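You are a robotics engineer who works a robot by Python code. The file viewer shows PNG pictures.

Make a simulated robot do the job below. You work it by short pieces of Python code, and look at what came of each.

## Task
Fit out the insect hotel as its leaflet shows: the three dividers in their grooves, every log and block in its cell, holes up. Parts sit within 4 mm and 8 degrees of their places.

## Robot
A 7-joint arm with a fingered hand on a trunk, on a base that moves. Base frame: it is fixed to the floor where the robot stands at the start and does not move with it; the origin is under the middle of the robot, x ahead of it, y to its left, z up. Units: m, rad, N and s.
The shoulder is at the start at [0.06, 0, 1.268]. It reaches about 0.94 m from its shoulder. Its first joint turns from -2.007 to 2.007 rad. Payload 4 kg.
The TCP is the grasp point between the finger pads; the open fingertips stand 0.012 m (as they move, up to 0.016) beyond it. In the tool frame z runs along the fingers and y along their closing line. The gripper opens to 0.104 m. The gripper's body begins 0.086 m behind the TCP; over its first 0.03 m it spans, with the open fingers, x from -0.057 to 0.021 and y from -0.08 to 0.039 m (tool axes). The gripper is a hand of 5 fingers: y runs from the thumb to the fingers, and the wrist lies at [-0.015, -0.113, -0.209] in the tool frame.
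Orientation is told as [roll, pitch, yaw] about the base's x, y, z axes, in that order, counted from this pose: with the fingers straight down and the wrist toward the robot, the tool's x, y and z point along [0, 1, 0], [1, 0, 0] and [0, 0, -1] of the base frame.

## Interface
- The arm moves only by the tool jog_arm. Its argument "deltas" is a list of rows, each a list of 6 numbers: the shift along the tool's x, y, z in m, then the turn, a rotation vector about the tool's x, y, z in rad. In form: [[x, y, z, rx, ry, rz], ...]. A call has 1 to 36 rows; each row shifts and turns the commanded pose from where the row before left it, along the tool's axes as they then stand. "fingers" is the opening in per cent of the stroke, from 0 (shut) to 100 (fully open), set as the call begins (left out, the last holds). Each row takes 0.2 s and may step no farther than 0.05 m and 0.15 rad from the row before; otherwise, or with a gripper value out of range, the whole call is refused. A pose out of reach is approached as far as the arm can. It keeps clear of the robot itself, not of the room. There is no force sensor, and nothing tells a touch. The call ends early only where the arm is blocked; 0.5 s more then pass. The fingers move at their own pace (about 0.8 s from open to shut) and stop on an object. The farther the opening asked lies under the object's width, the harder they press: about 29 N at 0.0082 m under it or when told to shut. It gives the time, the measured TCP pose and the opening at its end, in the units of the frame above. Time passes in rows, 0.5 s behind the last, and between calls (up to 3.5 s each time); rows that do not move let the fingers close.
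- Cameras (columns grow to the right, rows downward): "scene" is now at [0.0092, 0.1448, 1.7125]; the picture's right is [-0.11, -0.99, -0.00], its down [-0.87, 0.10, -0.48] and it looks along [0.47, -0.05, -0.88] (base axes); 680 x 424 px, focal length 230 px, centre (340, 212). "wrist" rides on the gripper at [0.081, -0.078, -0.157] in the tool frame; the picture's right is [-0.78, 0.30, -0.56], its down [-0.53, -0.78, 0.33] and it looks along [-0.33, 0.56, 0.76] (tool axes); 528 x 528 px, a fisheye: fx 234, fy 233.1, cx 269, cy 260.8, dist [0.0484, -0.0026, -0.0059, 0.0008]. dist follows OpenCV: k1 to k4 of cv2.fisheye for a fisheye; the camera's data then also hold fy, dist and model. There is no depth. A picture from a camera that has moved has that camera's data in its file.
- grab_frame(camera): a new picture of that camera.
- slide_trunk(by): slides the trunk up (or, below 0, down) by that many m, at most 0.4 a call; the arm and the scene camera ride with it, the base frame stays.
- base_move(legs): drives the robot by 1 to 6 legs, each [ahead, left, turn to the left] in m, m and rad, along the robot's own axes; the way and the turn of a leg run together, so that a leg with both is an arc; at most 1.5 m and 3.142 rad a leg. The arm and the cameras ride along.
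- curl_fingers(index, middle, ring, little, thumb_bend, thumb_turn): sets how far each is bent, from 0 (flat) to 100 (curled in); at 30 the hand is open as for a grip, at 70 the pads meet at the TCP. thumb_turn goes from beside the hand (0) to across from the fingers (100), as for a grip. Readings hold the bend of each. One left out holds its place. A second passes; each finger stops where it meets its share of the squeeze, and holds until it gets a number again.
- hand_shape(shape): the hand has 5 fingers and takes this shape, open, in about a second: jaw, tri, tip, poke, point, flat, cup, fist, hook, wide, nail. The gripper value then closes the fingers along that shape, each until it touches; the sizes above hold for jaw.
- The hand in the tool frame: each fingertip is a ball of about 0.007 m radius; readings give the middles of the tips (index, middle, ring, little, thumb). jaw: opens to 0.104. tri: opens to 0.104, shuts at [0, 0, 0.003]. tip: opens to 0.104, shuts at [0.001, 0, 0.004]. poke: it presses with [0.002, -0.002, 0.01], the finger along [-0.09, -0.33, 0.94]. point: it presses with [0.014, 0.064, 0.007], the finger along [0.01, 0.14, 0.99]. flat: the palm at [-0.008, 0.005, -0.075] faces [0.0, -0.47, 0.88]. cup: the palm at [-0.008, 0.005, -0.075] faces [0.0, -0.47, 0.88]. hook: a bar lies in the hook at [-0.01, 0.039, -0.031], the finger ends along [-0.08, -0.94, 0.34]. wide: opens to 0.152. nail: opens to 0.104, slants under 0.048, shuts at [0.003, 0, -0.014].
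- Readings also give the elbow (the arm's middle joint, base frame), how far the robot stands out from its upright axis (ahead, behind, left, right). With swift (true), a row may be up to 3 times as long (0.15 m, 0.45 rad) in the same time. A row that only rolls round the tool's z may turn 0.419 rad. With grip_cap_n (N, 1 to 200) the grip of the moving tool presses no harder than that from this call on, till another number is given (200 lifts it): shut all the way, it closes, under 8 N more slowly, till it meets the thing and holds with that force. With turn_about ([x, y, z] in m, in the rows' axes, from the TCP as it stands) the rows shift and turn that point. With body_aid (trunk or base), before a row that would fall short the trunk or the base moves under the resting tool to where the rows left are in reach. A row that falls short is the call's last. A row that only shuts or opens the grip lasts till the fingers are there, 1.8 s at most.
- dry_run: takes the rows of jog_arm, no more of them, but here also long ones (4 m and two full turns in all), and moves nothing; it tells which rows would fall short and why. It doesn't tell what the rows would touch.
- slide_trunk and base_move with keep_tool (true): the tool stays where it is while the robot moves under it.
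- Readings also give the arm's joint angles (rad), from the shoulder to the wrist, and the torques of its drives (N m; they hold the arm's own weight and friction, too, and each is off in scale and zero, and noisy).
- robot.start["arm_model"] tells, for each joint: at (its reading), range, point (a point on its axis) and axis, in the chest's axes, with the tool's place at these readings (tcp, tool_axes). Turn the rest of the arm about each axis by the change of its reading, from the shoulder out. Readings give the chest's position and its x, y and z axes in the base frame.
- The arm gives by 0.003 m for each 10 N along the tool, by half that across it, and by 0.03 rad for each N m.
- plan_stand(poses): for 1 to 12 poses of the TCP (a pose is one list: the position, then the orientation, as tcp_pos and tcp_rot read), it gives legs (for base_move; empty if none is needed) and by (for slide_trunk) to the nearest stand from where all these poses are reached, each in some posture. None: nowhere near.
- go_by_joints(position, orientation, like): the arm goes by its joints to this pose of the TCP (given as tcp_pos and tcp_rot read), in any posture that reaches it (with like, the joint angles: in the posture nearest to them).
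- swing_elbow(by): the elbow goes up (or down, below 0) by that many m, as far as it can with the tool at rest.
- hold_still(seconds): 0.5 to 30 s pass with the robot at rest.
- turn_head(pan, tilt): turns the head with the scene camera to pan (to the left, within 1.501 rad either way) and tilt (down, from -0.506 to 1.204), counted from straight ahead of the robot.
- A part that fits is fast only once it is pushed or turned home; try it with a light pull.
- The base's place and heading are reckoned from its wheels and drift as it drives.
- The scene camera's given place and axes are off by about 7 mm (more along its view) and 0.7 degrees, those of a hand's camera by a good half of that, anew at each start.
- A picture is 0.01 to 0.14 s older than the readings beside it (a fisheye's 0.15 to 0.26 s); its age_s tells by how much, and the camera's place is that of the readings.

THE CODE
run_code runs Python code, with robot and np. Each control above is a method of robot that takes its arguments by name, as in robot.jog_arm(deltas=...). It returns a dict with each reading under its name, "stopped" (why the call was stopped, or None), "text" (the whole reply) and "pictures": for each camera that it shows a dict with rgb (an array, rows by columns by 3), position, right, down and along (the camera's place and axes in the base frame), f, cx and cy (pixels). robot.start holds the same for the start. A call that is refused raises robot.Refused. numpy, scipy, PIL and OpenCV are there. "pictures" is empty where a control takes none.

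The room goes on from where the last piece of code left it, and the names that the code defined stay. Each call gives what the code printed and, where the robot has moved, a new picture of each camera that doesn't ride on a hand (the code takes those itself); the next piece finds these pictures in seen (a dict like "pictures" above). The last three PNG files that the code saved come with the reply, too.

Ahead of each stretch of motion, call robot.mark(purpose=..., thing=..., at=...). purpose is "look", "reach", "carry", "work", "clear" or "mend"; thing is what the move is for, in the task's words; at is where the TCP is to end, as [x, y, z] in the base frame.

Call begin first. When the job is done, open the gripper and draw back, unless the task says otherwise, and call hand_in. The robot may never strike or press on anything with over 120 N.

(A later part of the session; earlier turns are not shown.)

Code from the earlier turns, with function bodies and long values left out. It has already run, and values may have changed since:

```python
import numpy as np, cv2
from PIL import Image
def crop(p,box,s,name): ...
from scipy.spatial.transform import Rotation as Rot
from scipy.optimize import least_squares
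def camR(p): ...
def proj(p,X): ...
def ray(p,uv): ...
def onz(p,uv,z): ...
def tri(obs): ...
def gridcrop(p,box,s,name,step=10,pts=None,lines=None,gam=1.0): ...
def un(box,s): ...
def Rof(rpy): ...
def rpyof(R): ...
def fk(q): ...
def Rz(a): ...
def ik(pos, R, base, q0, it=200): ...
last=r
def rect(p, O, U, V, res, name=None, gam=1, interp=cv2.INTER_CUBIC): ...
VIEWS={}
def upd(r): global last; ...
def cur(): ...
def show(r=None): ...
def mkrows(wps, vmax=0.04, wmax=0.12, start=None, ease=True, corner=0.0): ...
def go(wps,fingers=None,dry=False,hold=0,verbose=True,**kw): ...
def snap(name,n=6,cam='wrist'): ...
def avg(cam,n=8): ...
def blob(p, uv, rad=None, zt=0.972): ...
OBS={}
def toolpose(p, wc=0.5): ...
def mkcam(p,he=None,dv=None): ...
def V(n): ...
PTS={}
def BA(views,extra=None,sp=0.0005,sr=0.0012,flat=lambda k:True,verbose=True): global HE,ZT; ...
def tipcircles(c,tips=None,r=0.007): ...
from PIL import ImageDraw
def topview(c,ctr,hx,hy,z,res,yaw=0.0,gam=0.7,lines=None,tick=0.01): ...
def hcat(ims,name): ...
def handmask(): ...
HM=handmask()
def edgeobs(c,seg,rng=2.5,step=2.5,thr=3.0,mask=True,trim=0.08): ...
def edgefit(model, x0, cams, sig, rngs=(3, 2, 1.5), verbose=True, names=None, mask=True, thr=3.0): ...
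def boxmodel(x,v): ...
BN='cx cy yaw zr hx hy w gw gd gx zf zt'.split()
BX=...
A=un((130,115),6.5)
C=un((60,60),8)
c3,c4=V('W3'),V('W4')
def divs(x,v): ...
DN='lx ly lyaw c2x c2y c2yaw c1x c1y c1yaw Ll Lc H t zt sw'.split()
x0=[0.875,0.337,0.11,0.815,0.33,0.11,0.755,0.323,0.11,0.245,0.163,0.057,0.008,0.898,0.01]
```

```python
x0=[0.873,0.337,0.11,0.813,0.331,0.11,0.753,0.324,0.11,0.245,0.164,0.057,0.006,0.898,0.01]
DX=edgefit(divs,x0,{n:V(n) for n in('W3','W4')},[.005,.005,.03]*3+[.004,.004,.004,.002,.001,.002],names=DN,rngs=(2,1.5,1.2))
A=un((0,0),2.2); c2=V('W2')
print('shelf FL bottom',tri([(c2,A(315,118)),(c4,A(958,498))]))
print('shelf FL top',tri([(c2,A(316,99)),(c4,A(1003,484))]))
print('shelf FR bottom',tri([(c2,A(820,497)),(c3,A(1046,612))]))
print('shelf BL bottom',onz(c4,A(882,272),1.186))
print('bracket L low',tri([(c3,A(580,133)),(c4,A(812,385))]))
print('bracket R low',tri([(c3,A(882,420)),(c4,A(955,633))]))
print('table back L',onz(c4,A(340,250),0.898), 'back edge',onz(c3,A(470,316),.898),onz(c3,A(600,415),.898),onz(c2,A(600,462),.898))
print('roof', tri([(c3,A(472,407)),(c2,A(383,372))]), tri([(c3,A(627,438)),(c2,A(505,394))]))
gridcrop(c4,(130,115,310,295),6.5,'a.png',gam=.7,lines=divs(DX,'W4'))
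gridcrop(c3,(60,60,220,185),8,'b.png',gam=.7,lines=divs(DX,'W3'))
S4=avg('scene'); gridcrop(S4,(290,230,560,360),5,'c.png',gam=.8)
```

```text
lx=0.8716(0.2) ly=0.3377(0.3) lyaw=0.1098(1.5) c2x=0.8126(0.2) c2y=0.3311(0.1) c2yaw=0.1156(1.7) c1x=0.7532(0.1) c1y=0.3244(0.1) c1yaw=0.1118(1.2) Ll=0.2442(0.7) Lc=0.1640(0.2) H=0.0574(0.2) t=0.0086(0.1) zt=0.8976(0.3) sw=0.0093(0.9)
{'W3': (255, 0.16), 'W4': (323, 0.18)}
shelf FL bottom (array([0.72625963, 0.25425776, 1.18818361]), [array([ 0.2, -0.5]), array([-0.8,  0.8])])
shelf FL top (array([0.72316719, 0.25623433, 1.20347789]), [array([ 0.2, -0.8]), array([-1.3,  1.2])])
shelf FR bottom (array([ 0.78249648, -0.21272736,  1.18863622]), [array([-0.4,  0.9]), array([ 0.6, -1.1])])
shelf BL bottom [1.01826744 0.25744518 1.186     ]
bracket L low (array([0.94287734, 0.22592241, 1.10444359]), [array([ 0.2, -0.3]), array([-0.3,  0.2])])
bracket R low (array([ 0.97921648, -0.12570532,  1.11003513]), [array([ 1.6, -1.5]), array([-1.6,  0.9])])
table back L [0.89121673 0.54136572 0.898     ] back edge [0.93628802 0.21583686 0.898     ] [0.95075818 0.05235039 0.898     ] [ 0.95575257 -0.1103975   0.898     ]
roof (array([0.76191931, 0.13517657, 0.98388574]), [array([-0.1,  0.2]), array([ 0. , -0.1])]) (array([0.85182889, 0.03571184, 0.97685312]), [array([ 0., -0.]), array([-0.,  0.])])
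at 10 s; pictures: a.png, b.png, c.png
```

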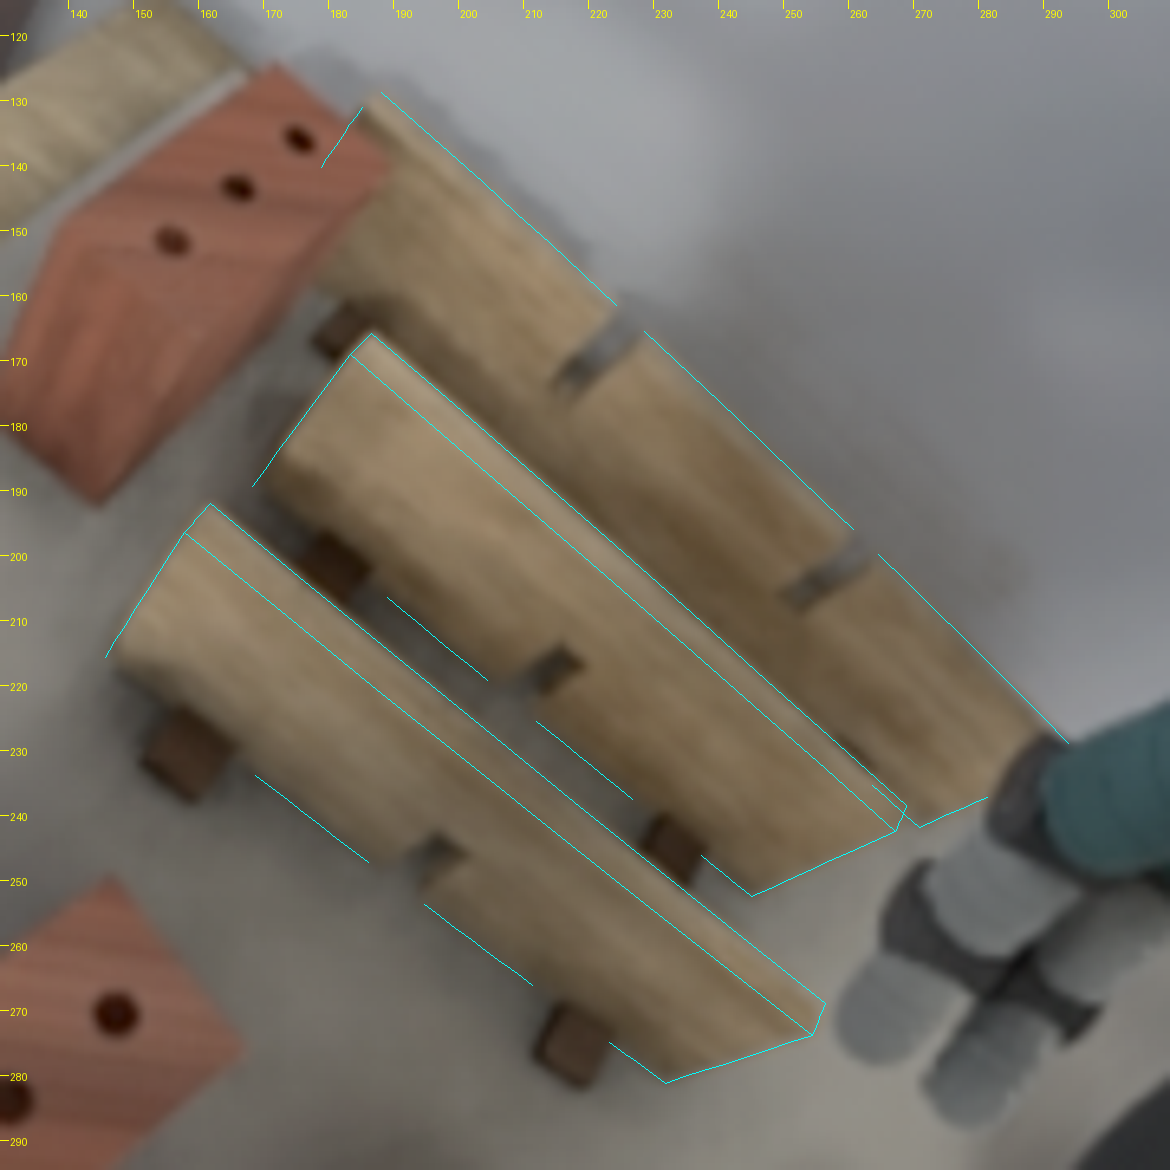

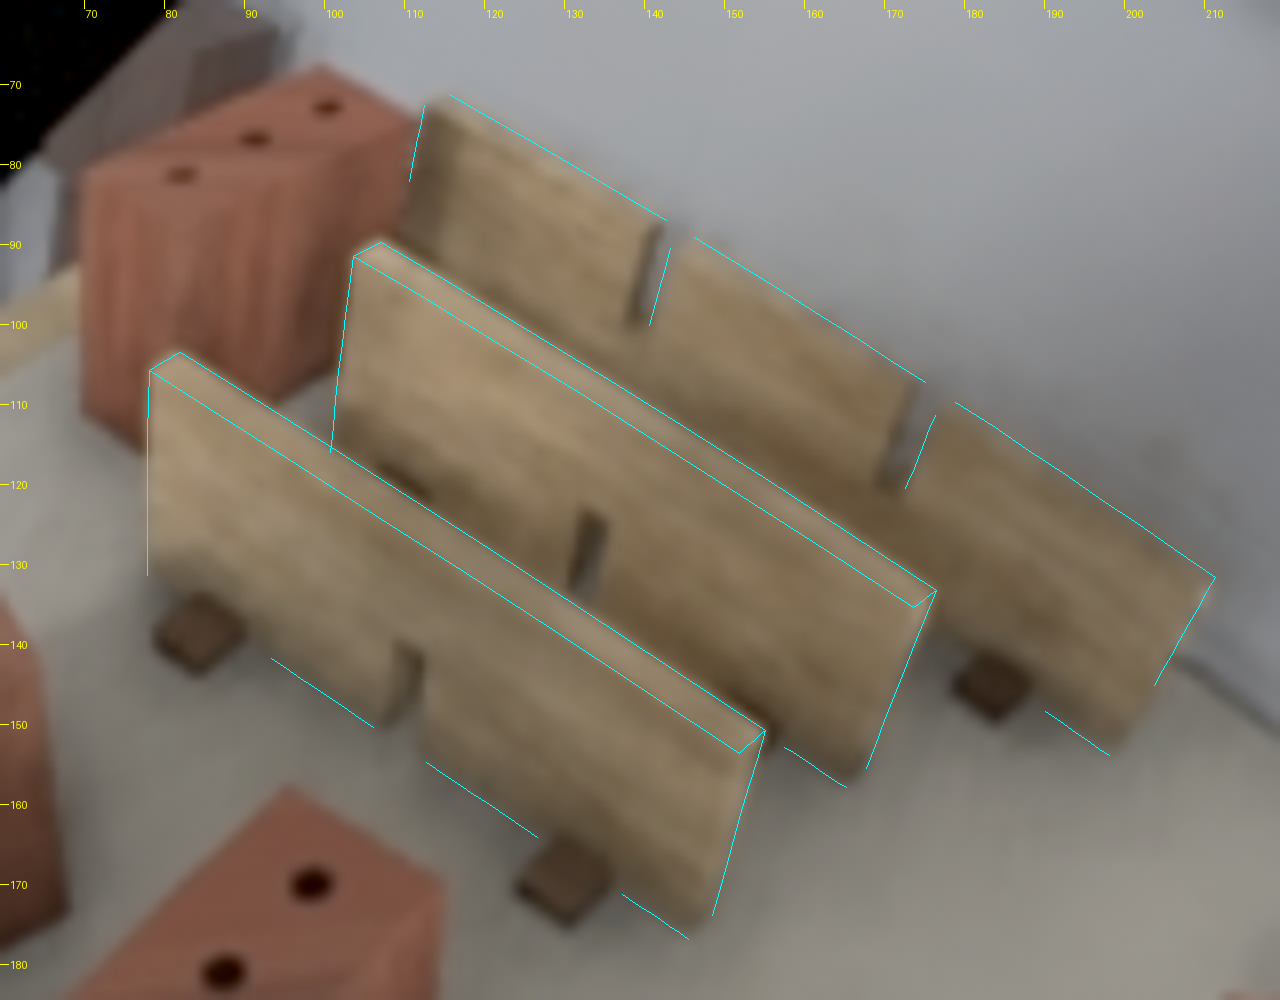

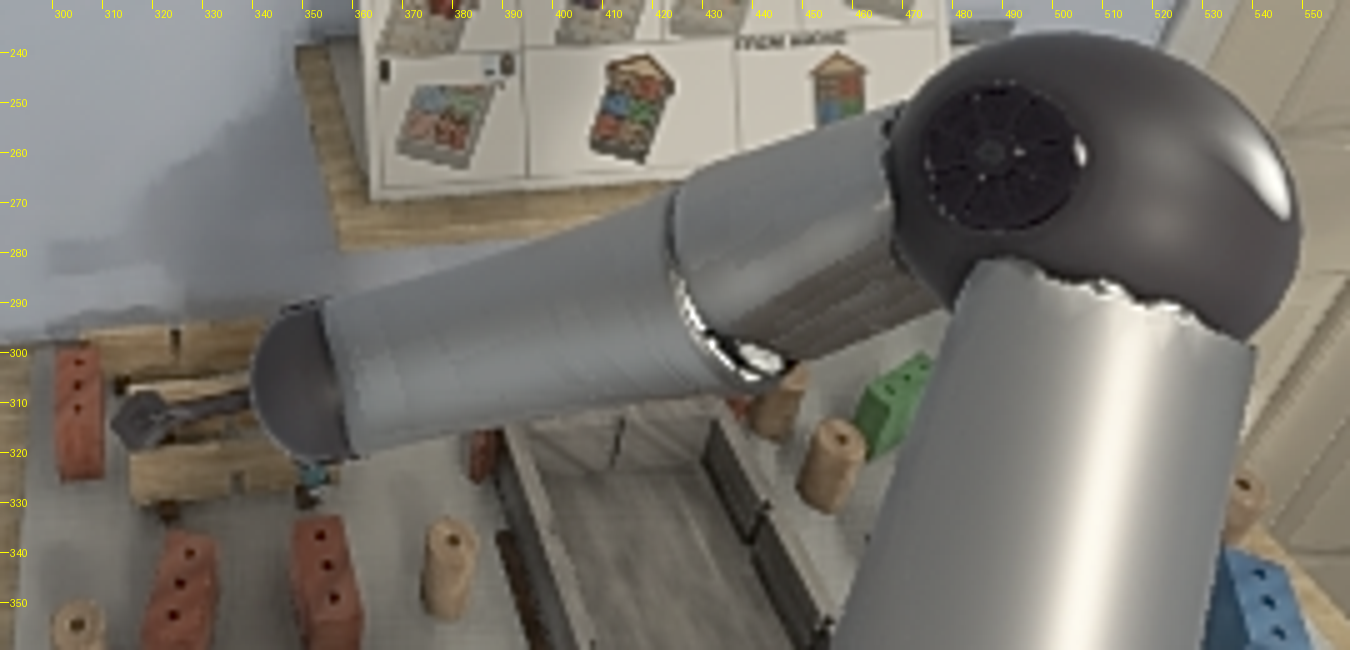

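```python
YAW=BX[2]; O_D=np.array([BX[0],BX[1],0])
def D2B(a,b,z): return O_D+Rz(YAW)@np.array([a,b,z])
def B2D(p): return (np.array(p)-O_D)@Rz(YAW)
def RD(yaw=0,roll=0,pitch=0): return Rz(YAW+yaw)@Rof([roll,pitch,0])
def onplane(c,uv,P,n):
    d=ray(c,uv); return c['position']+d*((np.array(P)-c['position'])@n)/(d@n)
A=un((0,0),2.2)
print('shelf back',B2D(onplane(c4,A(882,272),D2B(0,0.231,0),Rz(YAW)[:,1])),B2D(onplane(c4,A(900,262),D2B(0,0.231,0),Rz(YAW)[:,1])))
print('switch',B2D(tri([(c3,A(972,555)),(c2,A(836,490))])[0]))
for n in ('W2','W3','W4'):
    p=VIEWS[n]; print(n,((toolpose(p,1)[0]-toolpose(p,0)[0])*1e3).round(2))
# collision model (dresser frame boxes)
OBST={'shelf':([0.105,-0.24,1.187],[0.335,0.233,1.205]),'wall':([0.322,-2,0],[0.6,2,3]),'brL':([0.30,0.165,1.10],[0.335,0.195,1.19]),'brR':([0.30,-0.195,1.10],[0.335,-0.16,1.19]),
 'leaf':([0.128,-0.21,1.2],[0.335,0.213,1.26]),'leaf2':([0.16,-0.21,1.26],[0.335,0.213,1.36]),'leaf3':([0.22,-0.21,1.36],[0.335,0.213,1.5])}
HS=[((-0.015,-0.113,-0.209),0.04),((-0.015,-0.095,-0.185),0.04),((-0.015,-0.075,-0.158),0.042),((-0.015,-0.055,-0.132),0.042),((0.081,-0.078,-0.157),0.022),((0.045,-0.085,-0.17),0.015)]
for xx in (-0.04,-0.018,0.004):
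    HS+=[((xx,-0.02,-0.112),0.02),((xx,0.02,-0.085),0.02),((xx,0.0,-0.10),0.02)]
HS+=[((0.008,0.048,-0.035),0.011),((-0.009,0.048,-0.035),0.011),((0,-0.04,-0.07),0.022)]
HSc=np.array([h[0] for h in HS]); HSr=np.array([h[1] for h in HS])
def basepose():
    c=last['chest position']; ax=np.array(last['chest axes']); return (c[0],c[1],np.arctan2(ax[0][1],ax[0][0]),c[2])
def clearance(path,every=1,base=None,q=None,verbose=True):
    q=np.array(last['joint angles']) if q is None else q; base=base or basepose(); worst={}; emax=0; qs=[]
    for i,(p,R) in list(enumerate(path))[::every]+[(len(path)-1,path[-1])]:
        q,e,pts=ik(p,R,base,q,60); emax=max(emax,e); qs.append(q)
        C=np.r_[HSc@R.T+p,np.linspace(pts[5],pts[3],12)[1:]]; rr=np.r_[HSr,np.full(11,0.041)]; C=B2D(C)
        for k,(lo,hi) in OBST.items():
            d=np.linalg.norm(np.maximum(np.maximum(np.array(lo)-C,C-np.array(hi)),0),axis=1)-rr; j=d.argmin()
            if k not in worst or d[j]<worst[k][0]: worst[k]=(round(float(d[j]),3),i,int(j))
    if verbose: print({k:v for k,v in worst.items() if v[0]<0.06},'ik err',round(emax,4),'q end',q.round(2),'elbow D',B2D(pts[3]).round(2))
    return q
LD=B2D([DX[0],DX[1],0]); print(LD,B2D([DX[3],DX[4],0]),B2D([DX[6],DX[7],0]))
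Rg=RD(0,-0.26,-0.06)
wp=[(D2B(0.15,LD[1],1.02),Rg),(D2B(LD[0]-0.003,LD[1],0.988),Rg),(D2B(LD[0],LD[1],0.943),Rg),(D2B(LD[0],LD[1],1.025),Rg),(D2B(0.06,0.28,1.03),RD(0.2,-0.26,-0.06)),(D2B(0,0,1.03),RD(np.pi/2,-0.26,-0.06))]
_,path=mkrows(wp); clearance(path)
go(wp,dry=True);
```

```text
shelf back [0.31749151 0.231      1.18899977] [0.31905785 0.231      1.20251881]
switch [ 0.31498327 -0.39905652  1.10077206]
W2 [0.2  0.53 0.24]
W3 [0.18 1.49 0.02]
W4 [-0.43 -1.3  -0.39]
[0.25900759 0.29775877 0.        ] [0.19971974 0.29779034 0.        ] [0.13993021 0.29769118 0.        ]
{'shelf': (0.023, 6, 20), 'wall': (0.006, 8, 15), 'leaf': (0.052, 7, 20)} ik err 0.0 q end [ 1.23  1.08  0.78  1.48  0.02  1.06 -2.35] elbow D [-0.32 -0.07  1.43]
27 every row is in reach
fingertips at the last pose, as now bent (base frame): [[0.635, 0.034, 1.025], [0.652, 0.035, 1.03], [0.656, 0.002, 1.089], [0.666, 0.002, 1.098], [0.649, -0.012, 1.025]]
at 10 s; pictures: scene
```

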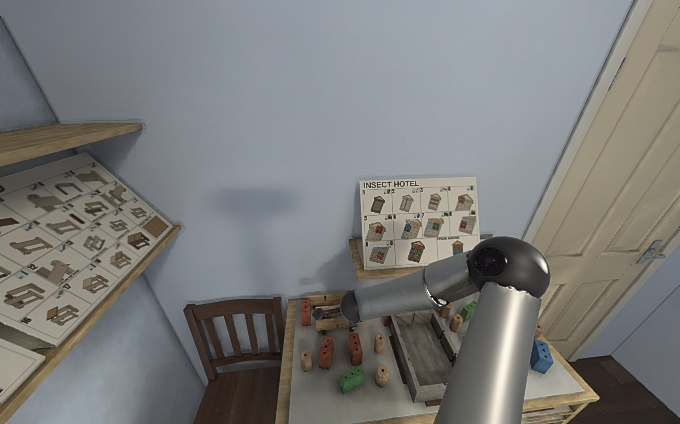

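```python
def toolray(c,uv):
    return c['RR'].T@(c['position']-c['tt']), c['RR'].T@ray(c,uv)
def toolx(c,uv,x):
    o,d=toolray(c,uv); return o+d*(x-o[0])/d[0]
A=un((0,0),2.2)
for n,pts in (('W4',{'tip':(582,597),'DIP':(604,566),'PIP':(642,525),'MCP':(730,492),'thtip':(562,707),'thIP':(570,720),'thMCP':(630,728)}),('W2',{'tip':(615,540),'DIP':(625,528),'PIP':(655,516),'MCP':(730,492)})):
    for k,xy in pts.items():
        print(n,k,toolx(V(n),A(*xy),0.0 if k.startswith('th') else 0.009).round(4))
c=V('W4')
Ls=[[c['tt']+c['RR']@np.array([0.009,y,z]) for z in np.linspace(-0.11,0.01,7)] for y in (0.0,0.02,0.04,0.06)]+[[c['tt']+c['RR']@np.array([0.009,y,z]) for y in (0,0.03,0.06)] for z in np.linspace(-0.1,0.0,6)]
gridcrop(c,(230,180,420,360),6,'a.png',gam=.7,lines=Ls)
```

```text
W4 tip [0.009  0.0273 0.0059]
W4 DIP [ 0.009   0.0392 -0.0037]
W4 PIP [ 0.009   0.0509 -0.0235]
W4 MCP [ 0.009   0.0386 -0.0715]
W4 thtip [ 0.     -0.0171  0.0081]
W4 thIP [ 0.     -0.0235 -0.0014]
W4 thMCP [ 0.     -0.0306 -0.0384]
W2 tip [ 0.009   0.0525 -0.0052]
W2 DIP [ 0.009   0.0565 -0.0103]
W2 PIP [ 0.009   0.0514 -0.0311]
W2 MCP [ 0.009   0.0386 -0.0715]
at 10 s; pictures: a.png
```

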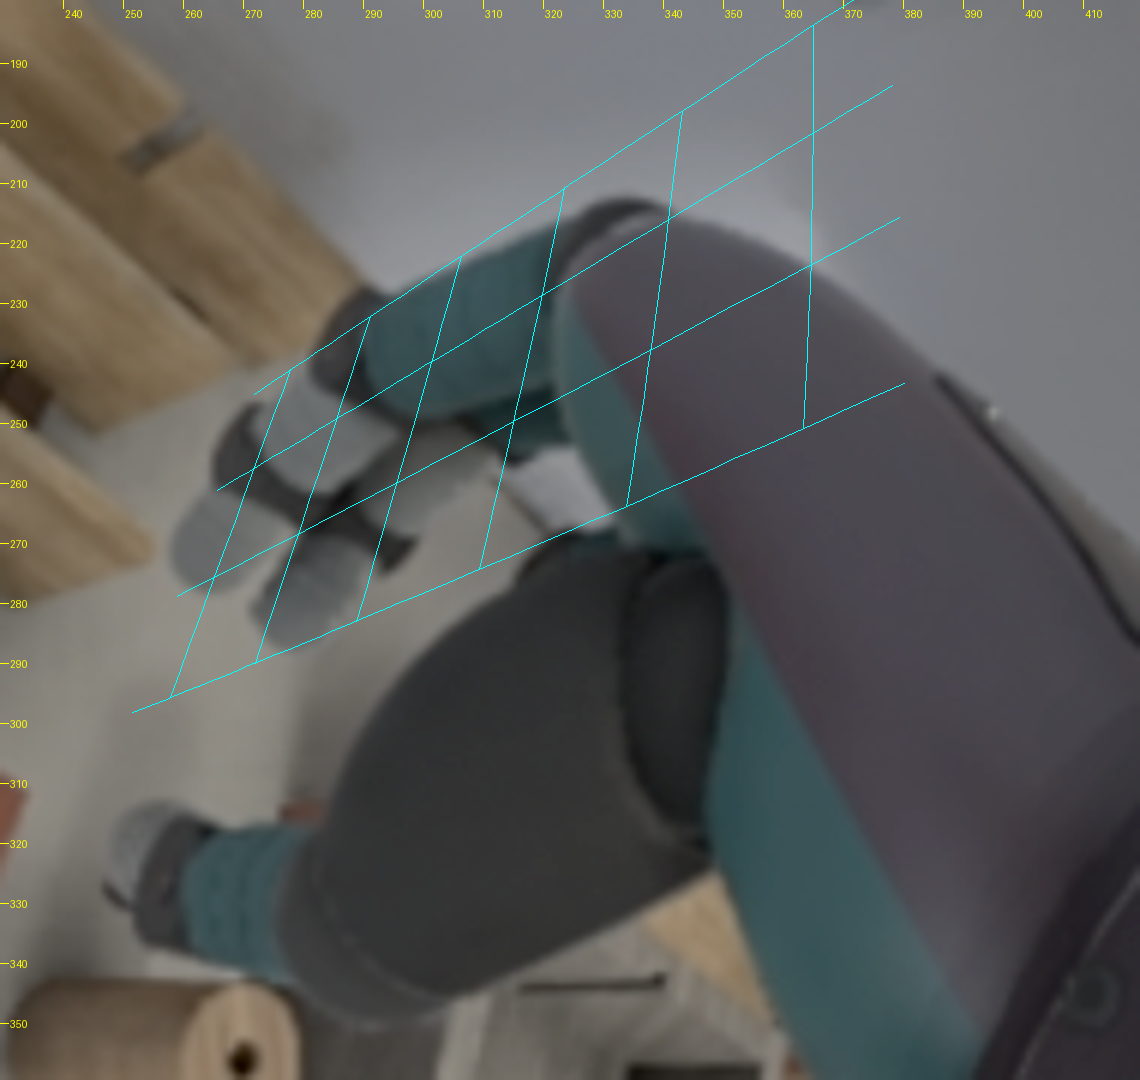

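```python
CMD=[np.array([0.6722,0.2732,1.0595]),Rof([-0.152,0.001,0.1175])]
def go(wps,fingers=None,dry=False,hold=0,verbose=True,**kw):
    jk={k:kw.pop(k) for k in ('grip_cap_n','body_aid') if k in kw}
    rows,path=mkrows(wps,start=tuple(CMD),**kw); rows+= [[0.]*6]*hold
    if dry: print(len(rows),robot.dry_run(deltas=rows[:36])['text'].split('\n')[0]); return path
    if fingers is not None: jk['fingers']=fingers
    for i in range(0,len(rows),36):
        r=upd(robot.jog_arm(deltas=rows[i:i+36],**jk))
        if r['stopped']: break
    if r['stopped']:
        print('STOPPED',r['text'][:400]); CMD[:]=list(cur())
    else: CMD[:]=[np.array(wps[-1][0],float),wps[-1][1]]
    if verbose:
        p,R=cur(); print('t',r['time_s'],'D',(B2D(p)*1e3).round(1),'err mm',(((p-wps[-1][0])@Rz(YAW))*1000).round(1),'deg',np.degrees(Rot.from_matrix(R@wps[-1][1].T).as_rotvec()@Rz(YAW)).round(2),'gap',r['finger_gap'],'\n q',r['joint angles'],'tau',r['joint torques'],'elbow',B2D(r['elbow']).round(2))
    return r
def grip(f,n=1,**kw):
    r=upd(robot.jog_arm(deltas=[[0.]*6]*n,fingers=f,**kw)); print('t',r['time_s'],'gap',r['finger_gap'],'bend',r['bend'],'tips',[r['fingertips'][i] for i in (0,1,4)],'D',(B2D(r['tcp_pos'])*1e3).round(1),r['stopped']); return r
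def autoobs(n,tol=2.5,keys=None,mask=True):
    c=V(n); got=[]
    for k,X in PTS.items():
        if keys is not None and k not in keys: continue
        if k in GONE: continue
        uv=proj(c,X)[0]; d=X-c['position']
        if not(4<uv[0]<523 and 4<uv[1]<523) or (mask and HM[int(uv[1]),int(uv[0])]) or -d[2]/np.linalg.norm(d)<0.42: continue
        b=blob(c,uv,zt=X[2])
        if b is None or np.linalg.norm(b-uv)>tol: continue
        pa=rect(c,onz(c,b,X[2])+[.008,.008,0],[0,-.016,0],[-.016,0,0],0.0005).astype(float).max(2)
        yy,xx=np.mgrid[:pa.shape[0],:pa.shape[1]]; rr=np.hypot(xx-(pa.shape[1]-1)/2,yy-(pa.shape[0]-1)/2)*.0005
        ring=pa[(rr>.0062)&(rr<.008)]
        if pa[rr<.0015].mean()>0.72*np.percentile(ring,10): continue
        OBS[(n,k)]=b; got.append(k)
    print(n,len(got),got)
GONE=set()
robot.mark(purpose='reach',thing='long divider',at=list(D2B(LD[0],LD[1],0.943)))
wp=[(D2B(0.15,LD[1],1.02),Rg),(D2B(LD[0]-0.004,LD[1],0.98),Rg,0.03)]
go(wp,fingers=22)
W5=snap('W5',10); autoobs('W5',4); BA(['W2','W3','W4','W5'])
gridcrop(V('W5'),(0,0,528,528),2.2,'a.png',gam=.8,step=50,lines=divs(DX,'W4')+tipcircles(V('W5')))
```

```text
t 11.8 D [254.7 297.8 980.1] err mm [-0.3  0.   0.1] deg [ 0.17 -0.17 -0.01] gap 0.0209 
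 q [0.202, 1.251, 0.75, 1.257, 1.276, -0.771, -1.873] tau [-0.2, -21.99, 4.19, -4.62, -0.62, 0.08, 0.04] elbow [-0.1   0.15  1.38]
W5 2 ['r3a', 'r3c']
HE mm [-0.34 -0.24 -0.65] deg [-0.14 -0.11  0.47] sd [2.66 2.98 2.73] [0.12 0.08 0.12] zt 0.9684 0.0025
W2 rms px 0.07 max 0.19 [-0.5 -0.3  0.1] [ 0.02  0.01 -0.02]
W3 rms px 0.04 max 0.08 [ 1.   0.3 -0.2] [ 0.   -0.   -0.03]
W4 rms px 0.04 max 0.14 [0.1 0.1 0.3] [-0.02 -0.01  0.01]
W5 rms px 0.03 max 0.04 [-0.4 -0.1 -0.1] [-0.01 -0.    0.02]
at 12 s; pictures: scene, a.png
```

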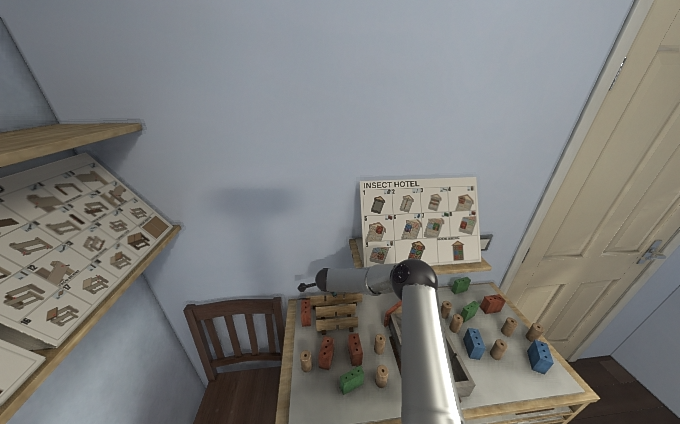

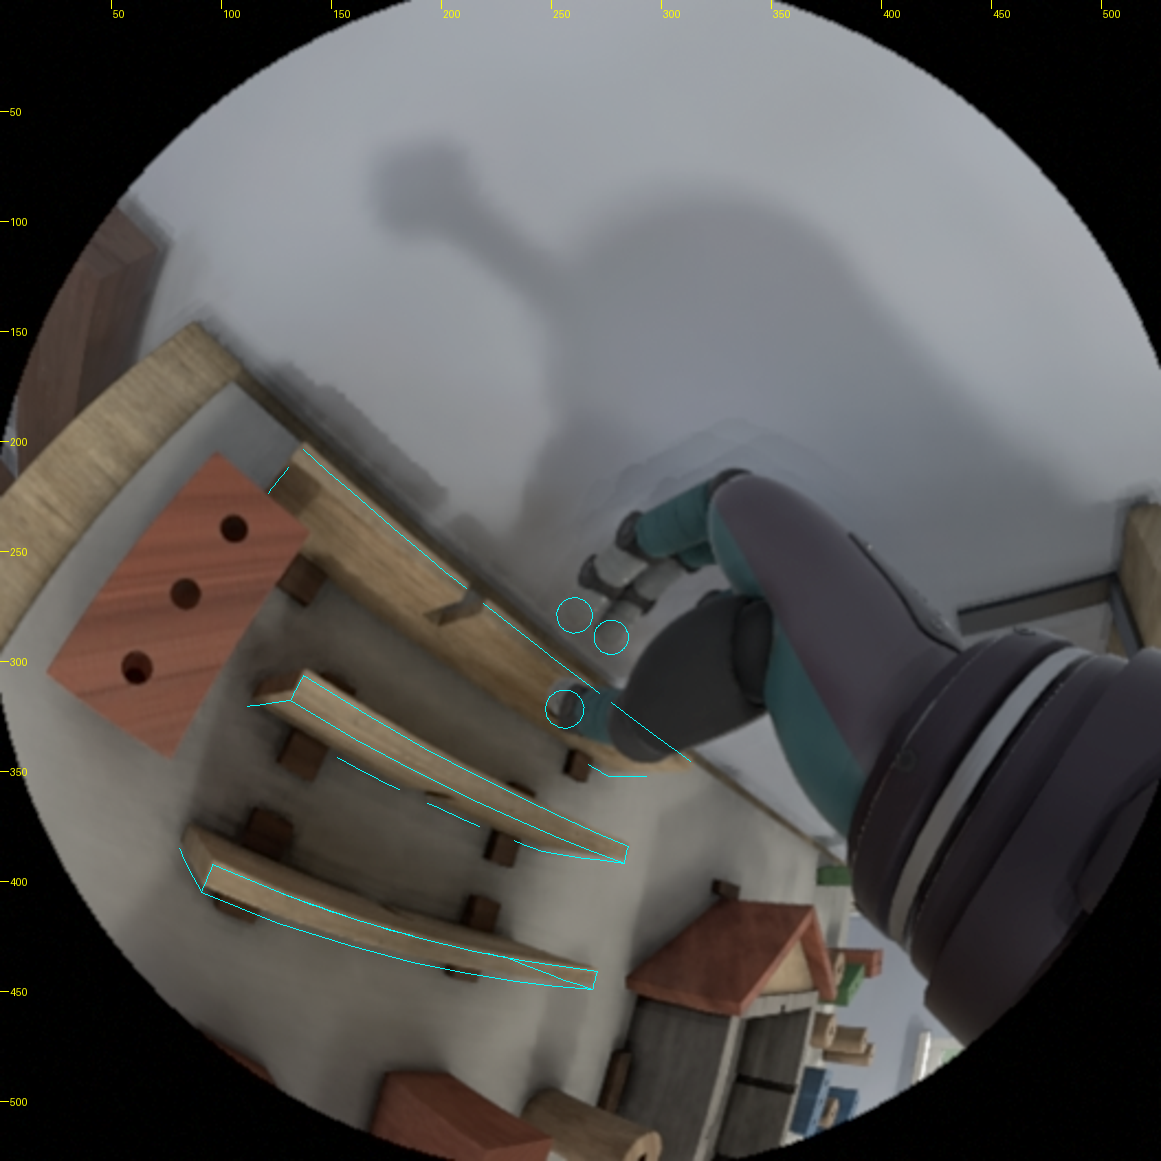

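```python
go([(D2B(LD[0]-0.003,LD[1],0.943),Rg)],vmax=0.015)
W6=snap('W6',8)
grip(0)
W7=snap('W7',8)
hcat([gridcrop(V(n),(200,230,330,370),5.5,'t.png',gam=.7,lines=tipcircles(V(n))) for n in ('W6','W7')],'a.png')
gridcrop(V('W7'),(0,0,528,528),2.2,'b.png',gam=.8,step=50,lines=divs(DX,'W4'))
```

```text
t 13.0 D [256.5 295.4 942.9] err mm [ 0.4 -2.4 -0.1] deg [-0.06 -0.29  0.15] gap 0.0209 
 q [0.18, 1.325, 0.712, 1.215, 1.211, -0.74, -1.813] tau [-0.18, -22.46, 4.12, -4.34, -0.63, 0.01, 0.04] elbow [-0.09  0.16  1.36]
t 14.7 gap 0.0 bend [69.0, 70.0, 99.0, 100.0, 68.0, 100.0] tips [[0.0097, 0.006, 0.0048], [-0.0074, 0.0059, 0.0038], [0.0003, -0.0099, 0.0031]] D [256.7 295.  942.9] None
at 15 s; pictures: scene, t.png, a.png, b.png
```

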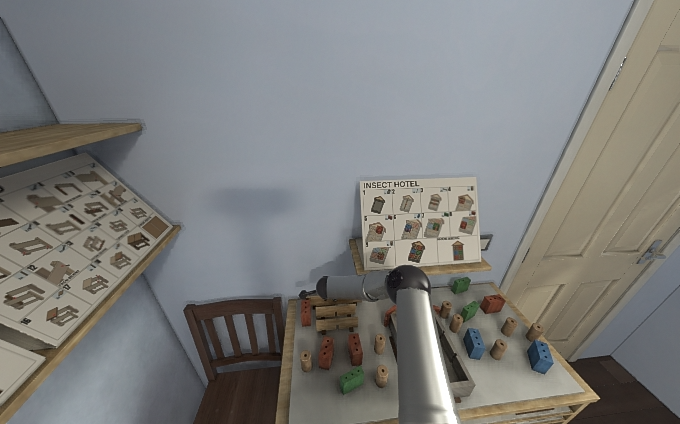

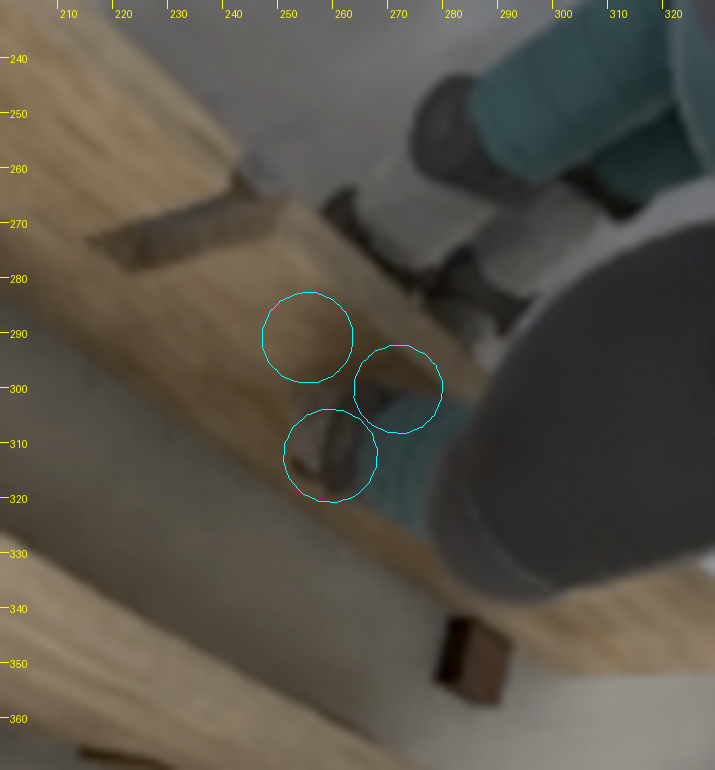

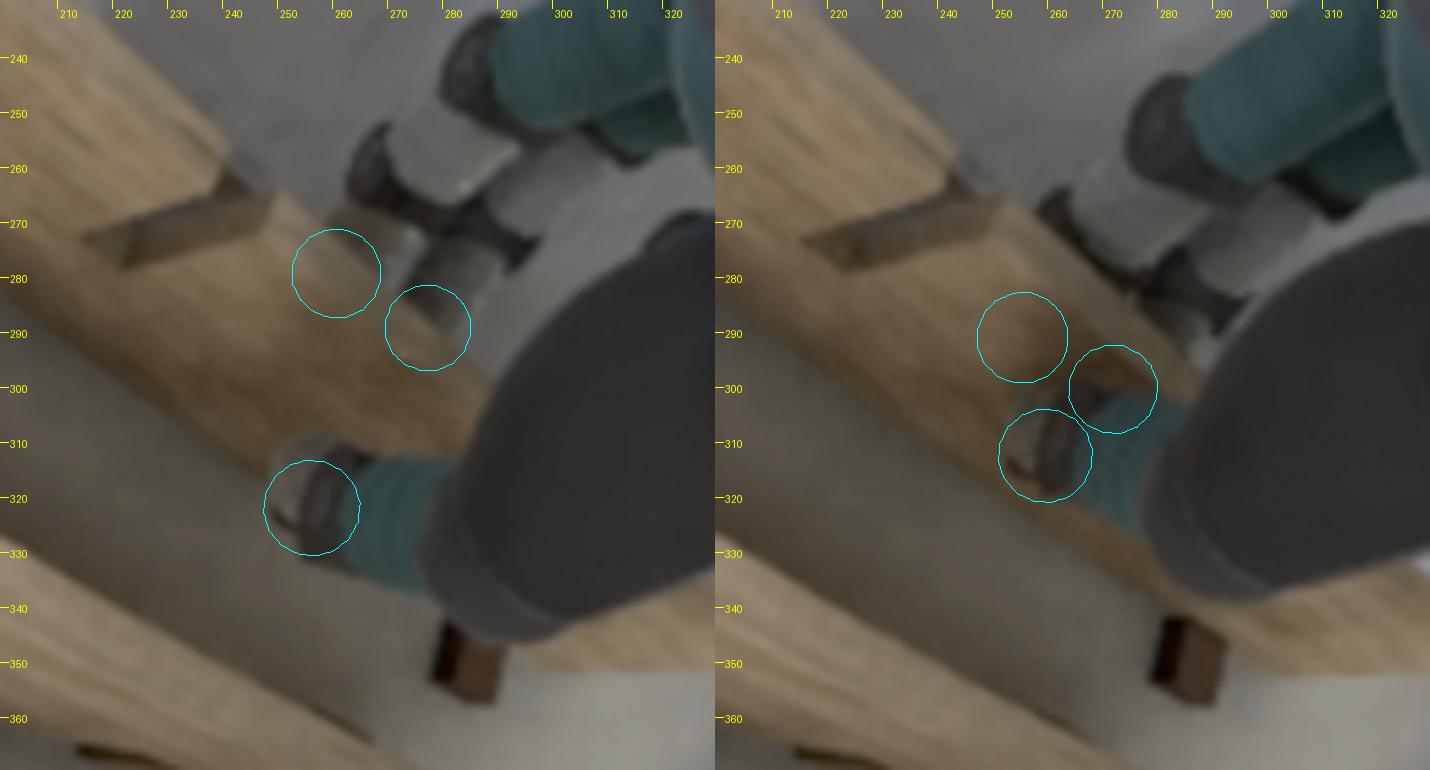

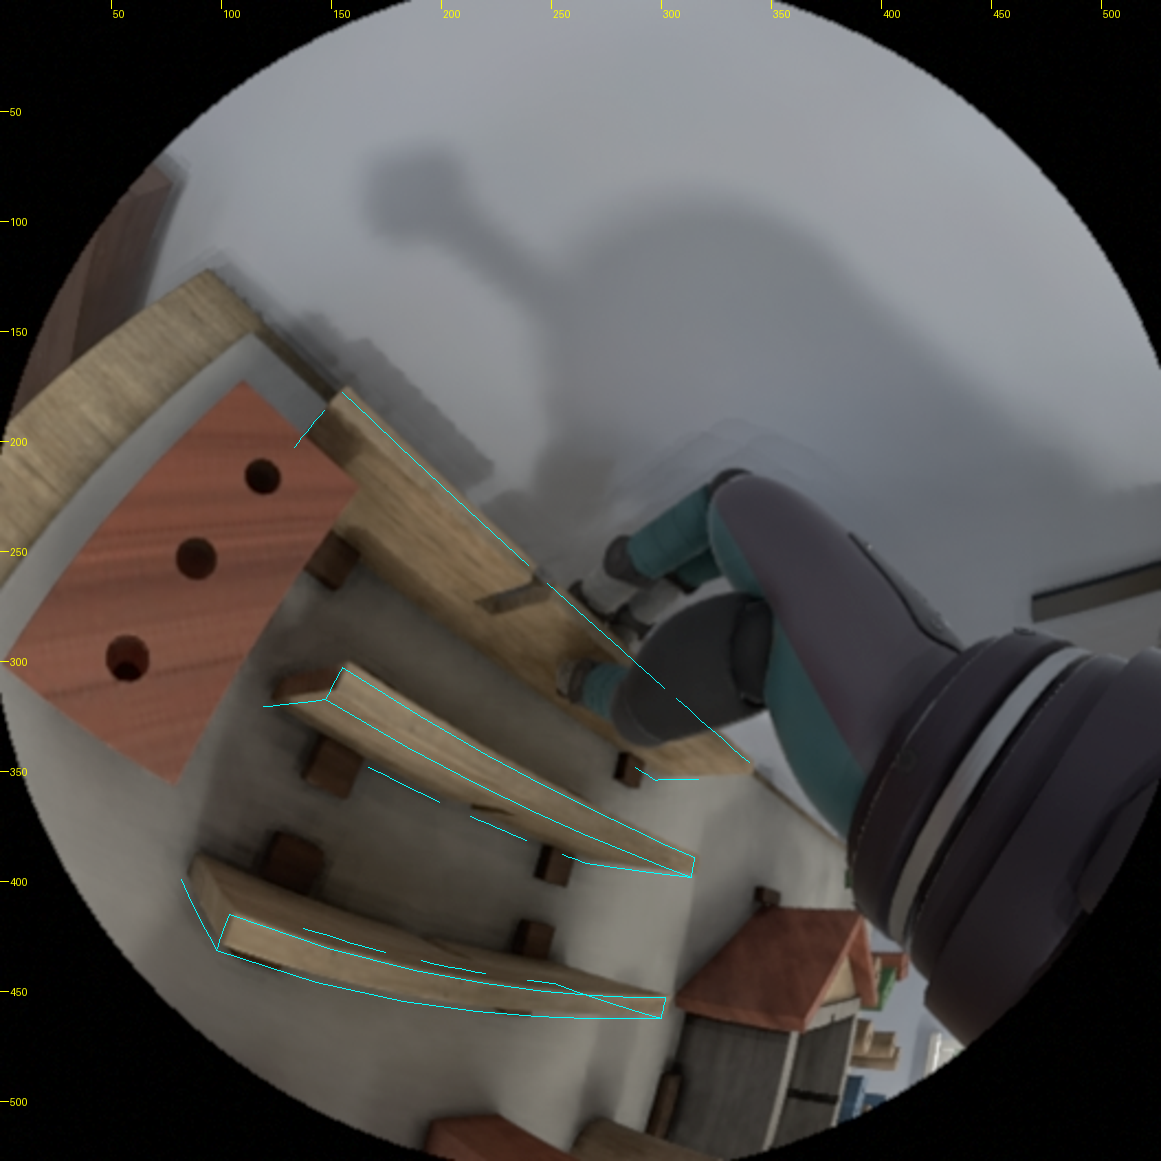

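```python
print(VIEWS['W6']['tips'],VIEWS['W7']['tips'])
W7=snap('W7',20)
hcat([topview(V('W7'),D2B(0.2,0.31,0)[:2],0.085,0.13,0.9555,0.0002,yaw=YAW)],'a.png')
hcat([gridcrop(V(n),(235,255,305,335),10,'t.png',gam=.5) for n in ('W6','W7')],'b.png')
```

```text
[[ 0.0095  0.0177  0.0036]
 [-0.0091  0.0183  0.0038]
 [-0.0255 -0.0065 -0.0549]
 [-0.0358 -0.008  -0.0617]
 [ 0.0006 -0.0188  0.0026]] [[ 0.0097  0.006   0.0048]
 [-0.0074  0.0059  0.0038]
 [-0.0243 -0.0068 -0.0613]
 [-0.0359 -0.0067 -0.0672]
 [ 0.0003 -0.0099  0.0031]]
at 15 s; pictures: a.png, t.png, b.png
```

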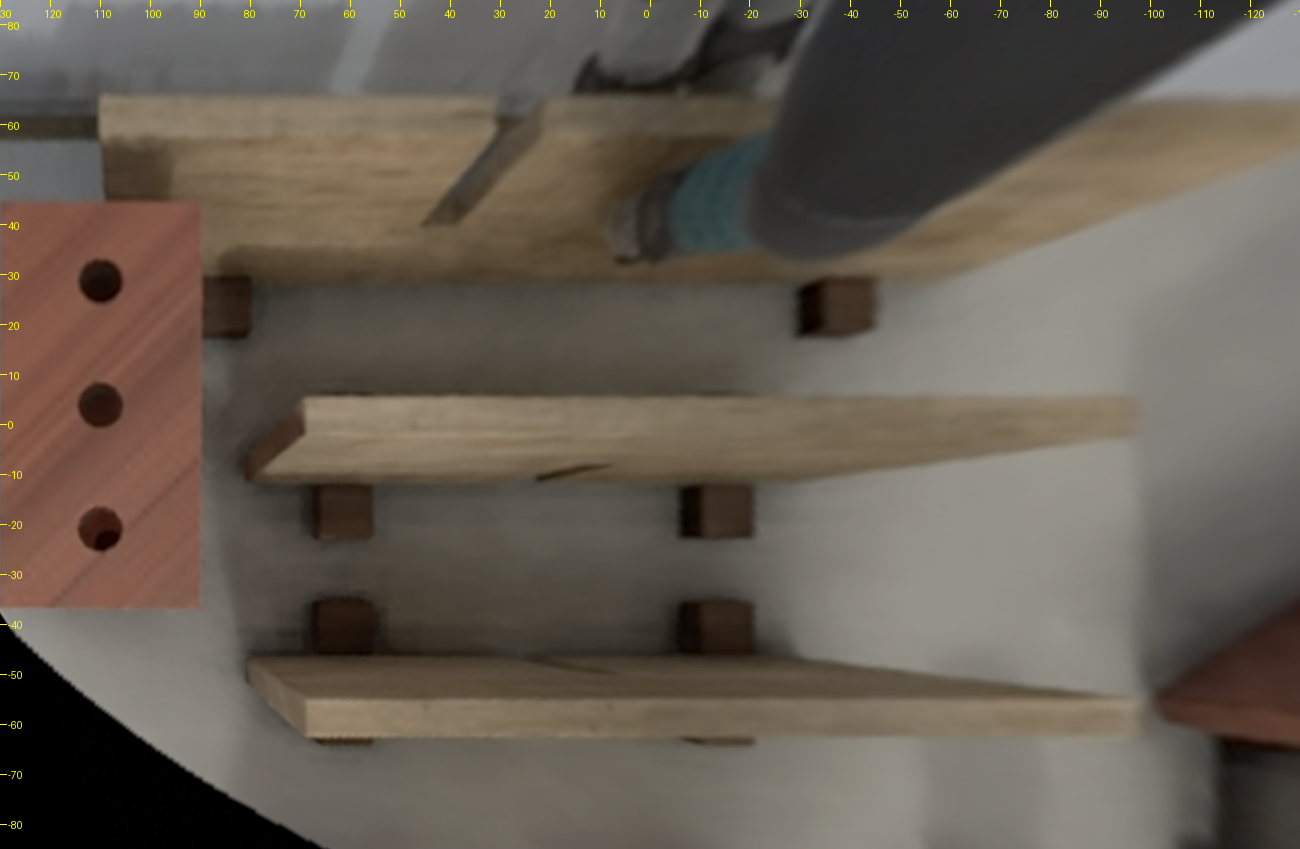

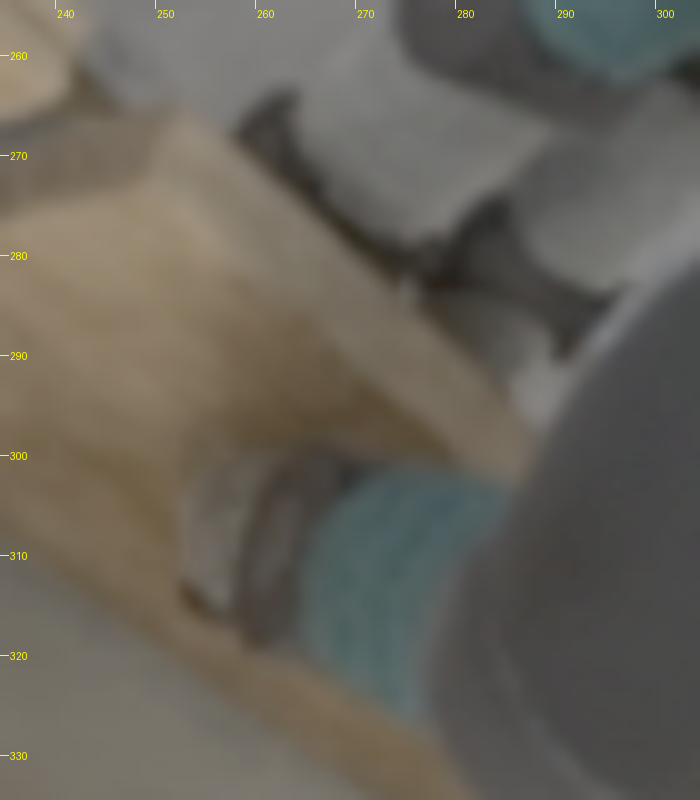

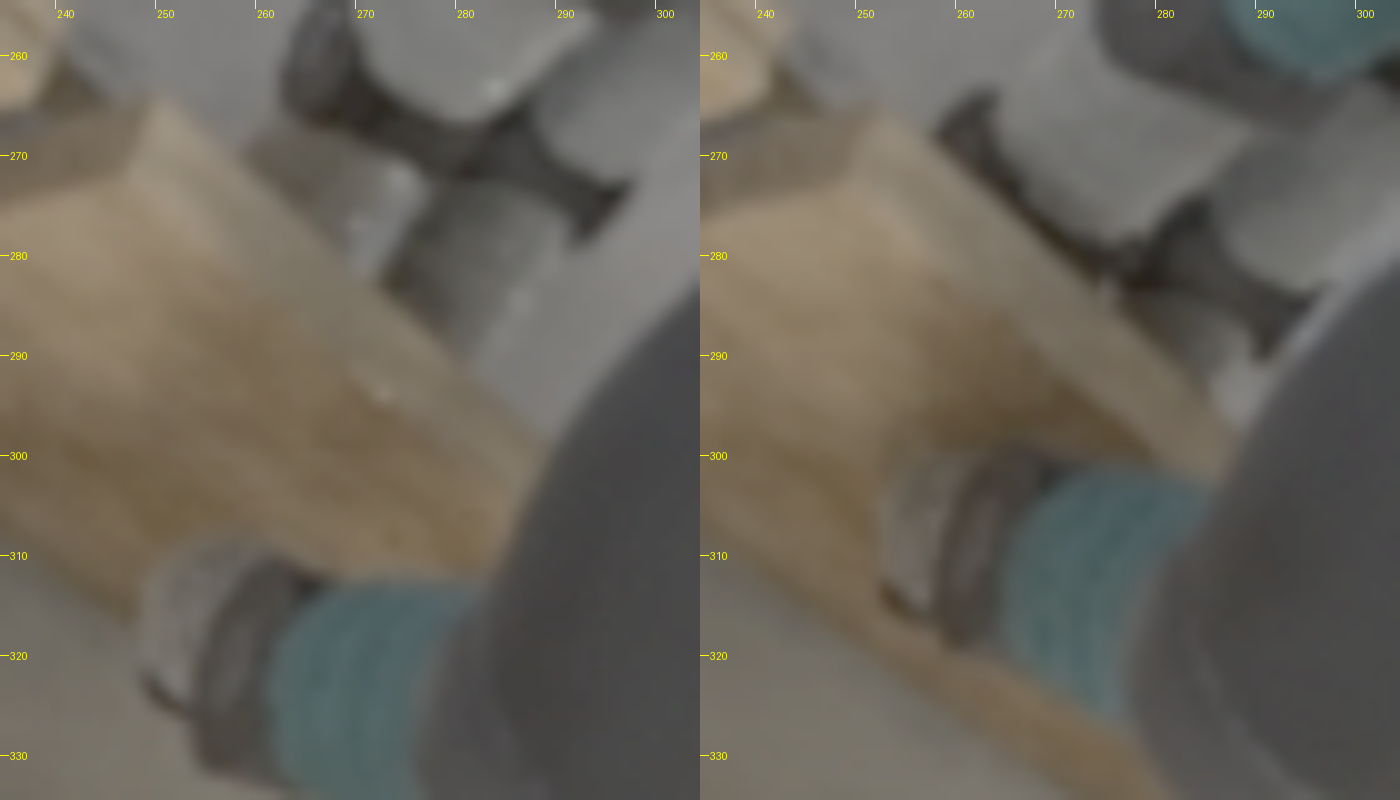

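```python
Rp=RD(np.pi/2,-0.26,-0.06)
robot.mark(purpose='carry',thing='long divider',at=list(D2B(0,0,0.957)))
go([(D2B(LD[0]-0.003,LD[1],0.965),Rg,0.012),(D2B(LD[0]-0.008,LD[1]+0.003,1.03),Rg,0.03),(D2B(0.09,0.29,1.035),Rg)])
W8=snap('W8',10)
gridcrop(V('W8'),(0,0,528,528),2.2,'a.png',gam=.8,step=50)
```

```text
t 17.3 D [  88.8  291.7 1034.9] err mm [-1.2  1.7 -0.1] deg [-0.06 -0.4   0.15] gap 0.0 
 q [0.37, 0.909, 0.831, 1.93, 1.129, -0.89, -1.454] tau [0.28, -17.13, 4.43, -3.38, -0.54, -0.49, -0.04] elbow [-0.17  0.12  1.49]
at 17 s; pictures: scene, a.png
```

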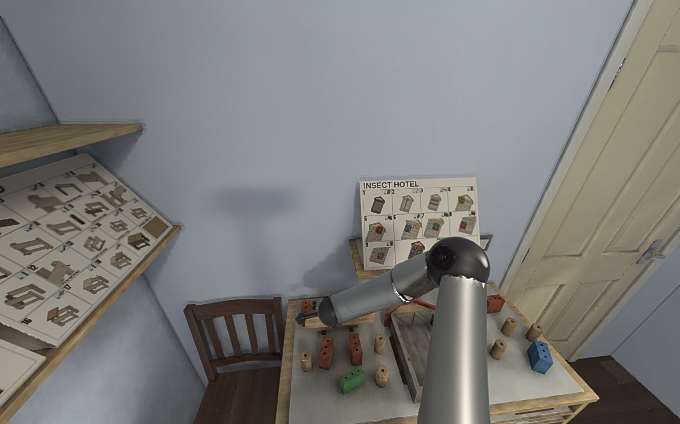

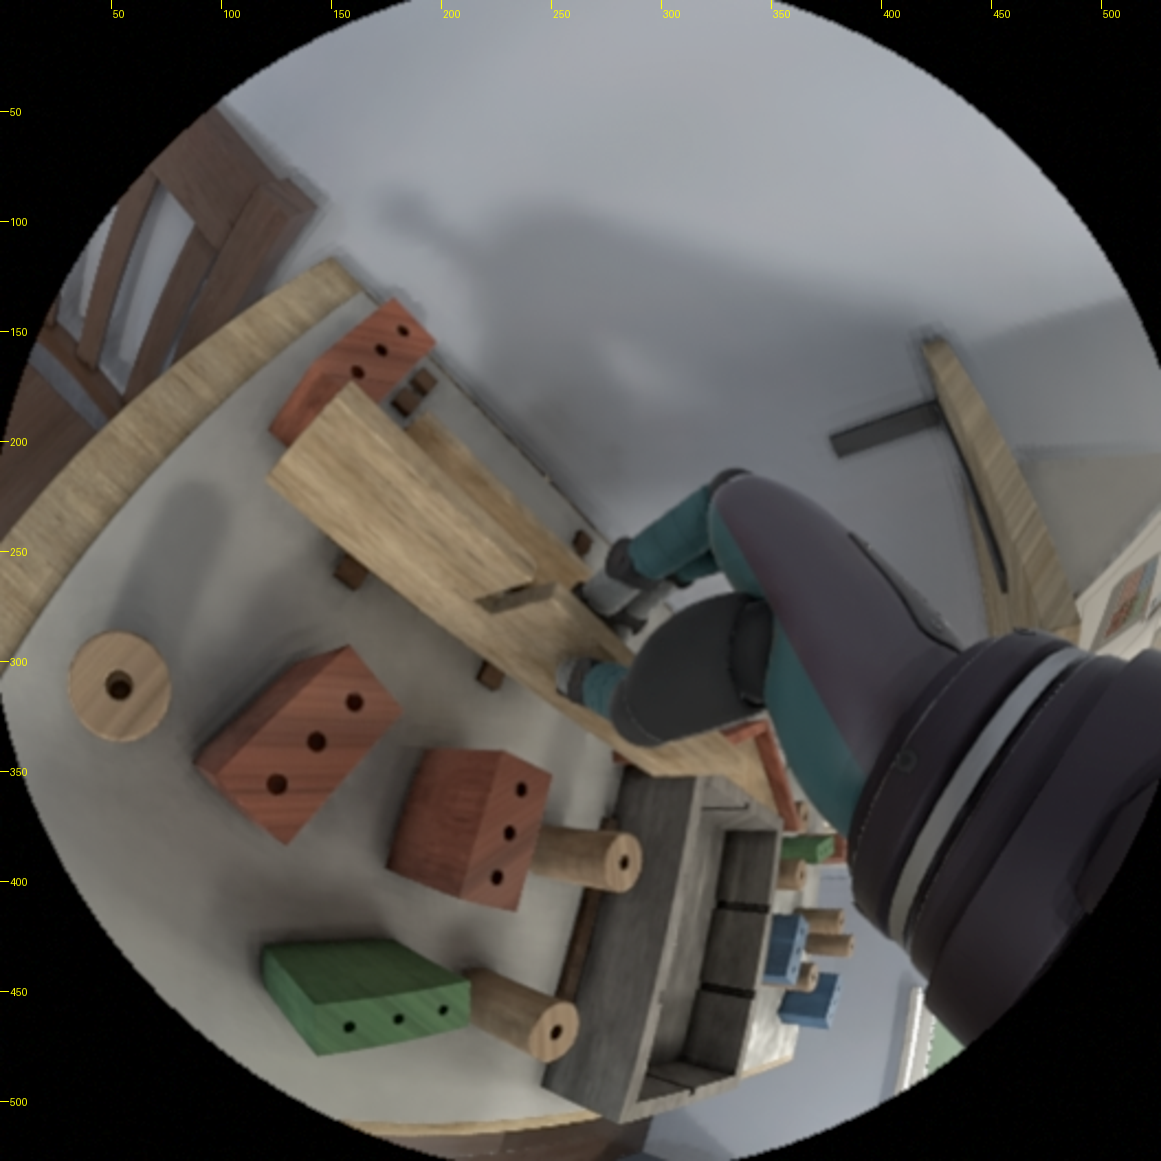

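```python
wp=[(D2B(0.02,0.2,1.04),RD(0.45,-0.26,-0.06)),(D2B(0,0.02,1.038),RD(np.pi/2-0.1,-0.26,-0.06)),(D2B(0,0,1.024),Rp,0.015)]
path=go(wp,dry=True); clearance(path)
go(wp)
W9=snap('W9',12)
autoobs('W8',4); autoobs('W9',8); autoobs('W7',4); autoobs('W6',4)
gridcrop(V('W9'),(0,0,528,528),2.2,'a.png',gam=.8,step=50,lines=boxmodel(BX,'W9'),pts=list(PTS.values()))
```

```text
15 every row is in reach
{'shelf': (0.042, 0, 8)} ik err 0.0 q end [ 1.26  1.12  0.84  1.49 -0.06  1.05 -2.3 ] elbow D [-0.32 -0.08  1.42]
t 21.8 D [-9.0000e-01 -8.0000e-01  1.0232e+03] err mm [-0.9 -0.8 -0.8] deg [-0.17 -0.06 -0.18] gap 0.0 
 q [1.288, 1.141, 0.885, 1.492, -0.113, 1.044, -2.26] tau [0.28, -19.15, 5.96, -2.89, 0.88, 0.4, 0.0] elbow [-0.33 -0.08  1.41]
W8 15 ['g1a', 'g1b', 'g1c', 'logA', 'logB', 'logG', 'r1a', 'r1b', 'r1c', 'r2a', 'r2b', 'r2c', 'r3a', 'r3b', 'r3c']
W9 11 ['b1a', 'b1b', 'b1c', 'g1c', 'logA', 'logB', 'logC', 'logD', 'r1a', 'r1b', 'r1c']
W7 3 ['r3a', 'r3b', 'r3c']
W6 3 ['r3a', 'r3b', 'r3c']
at 22 s; pictures: scene, a.png
```

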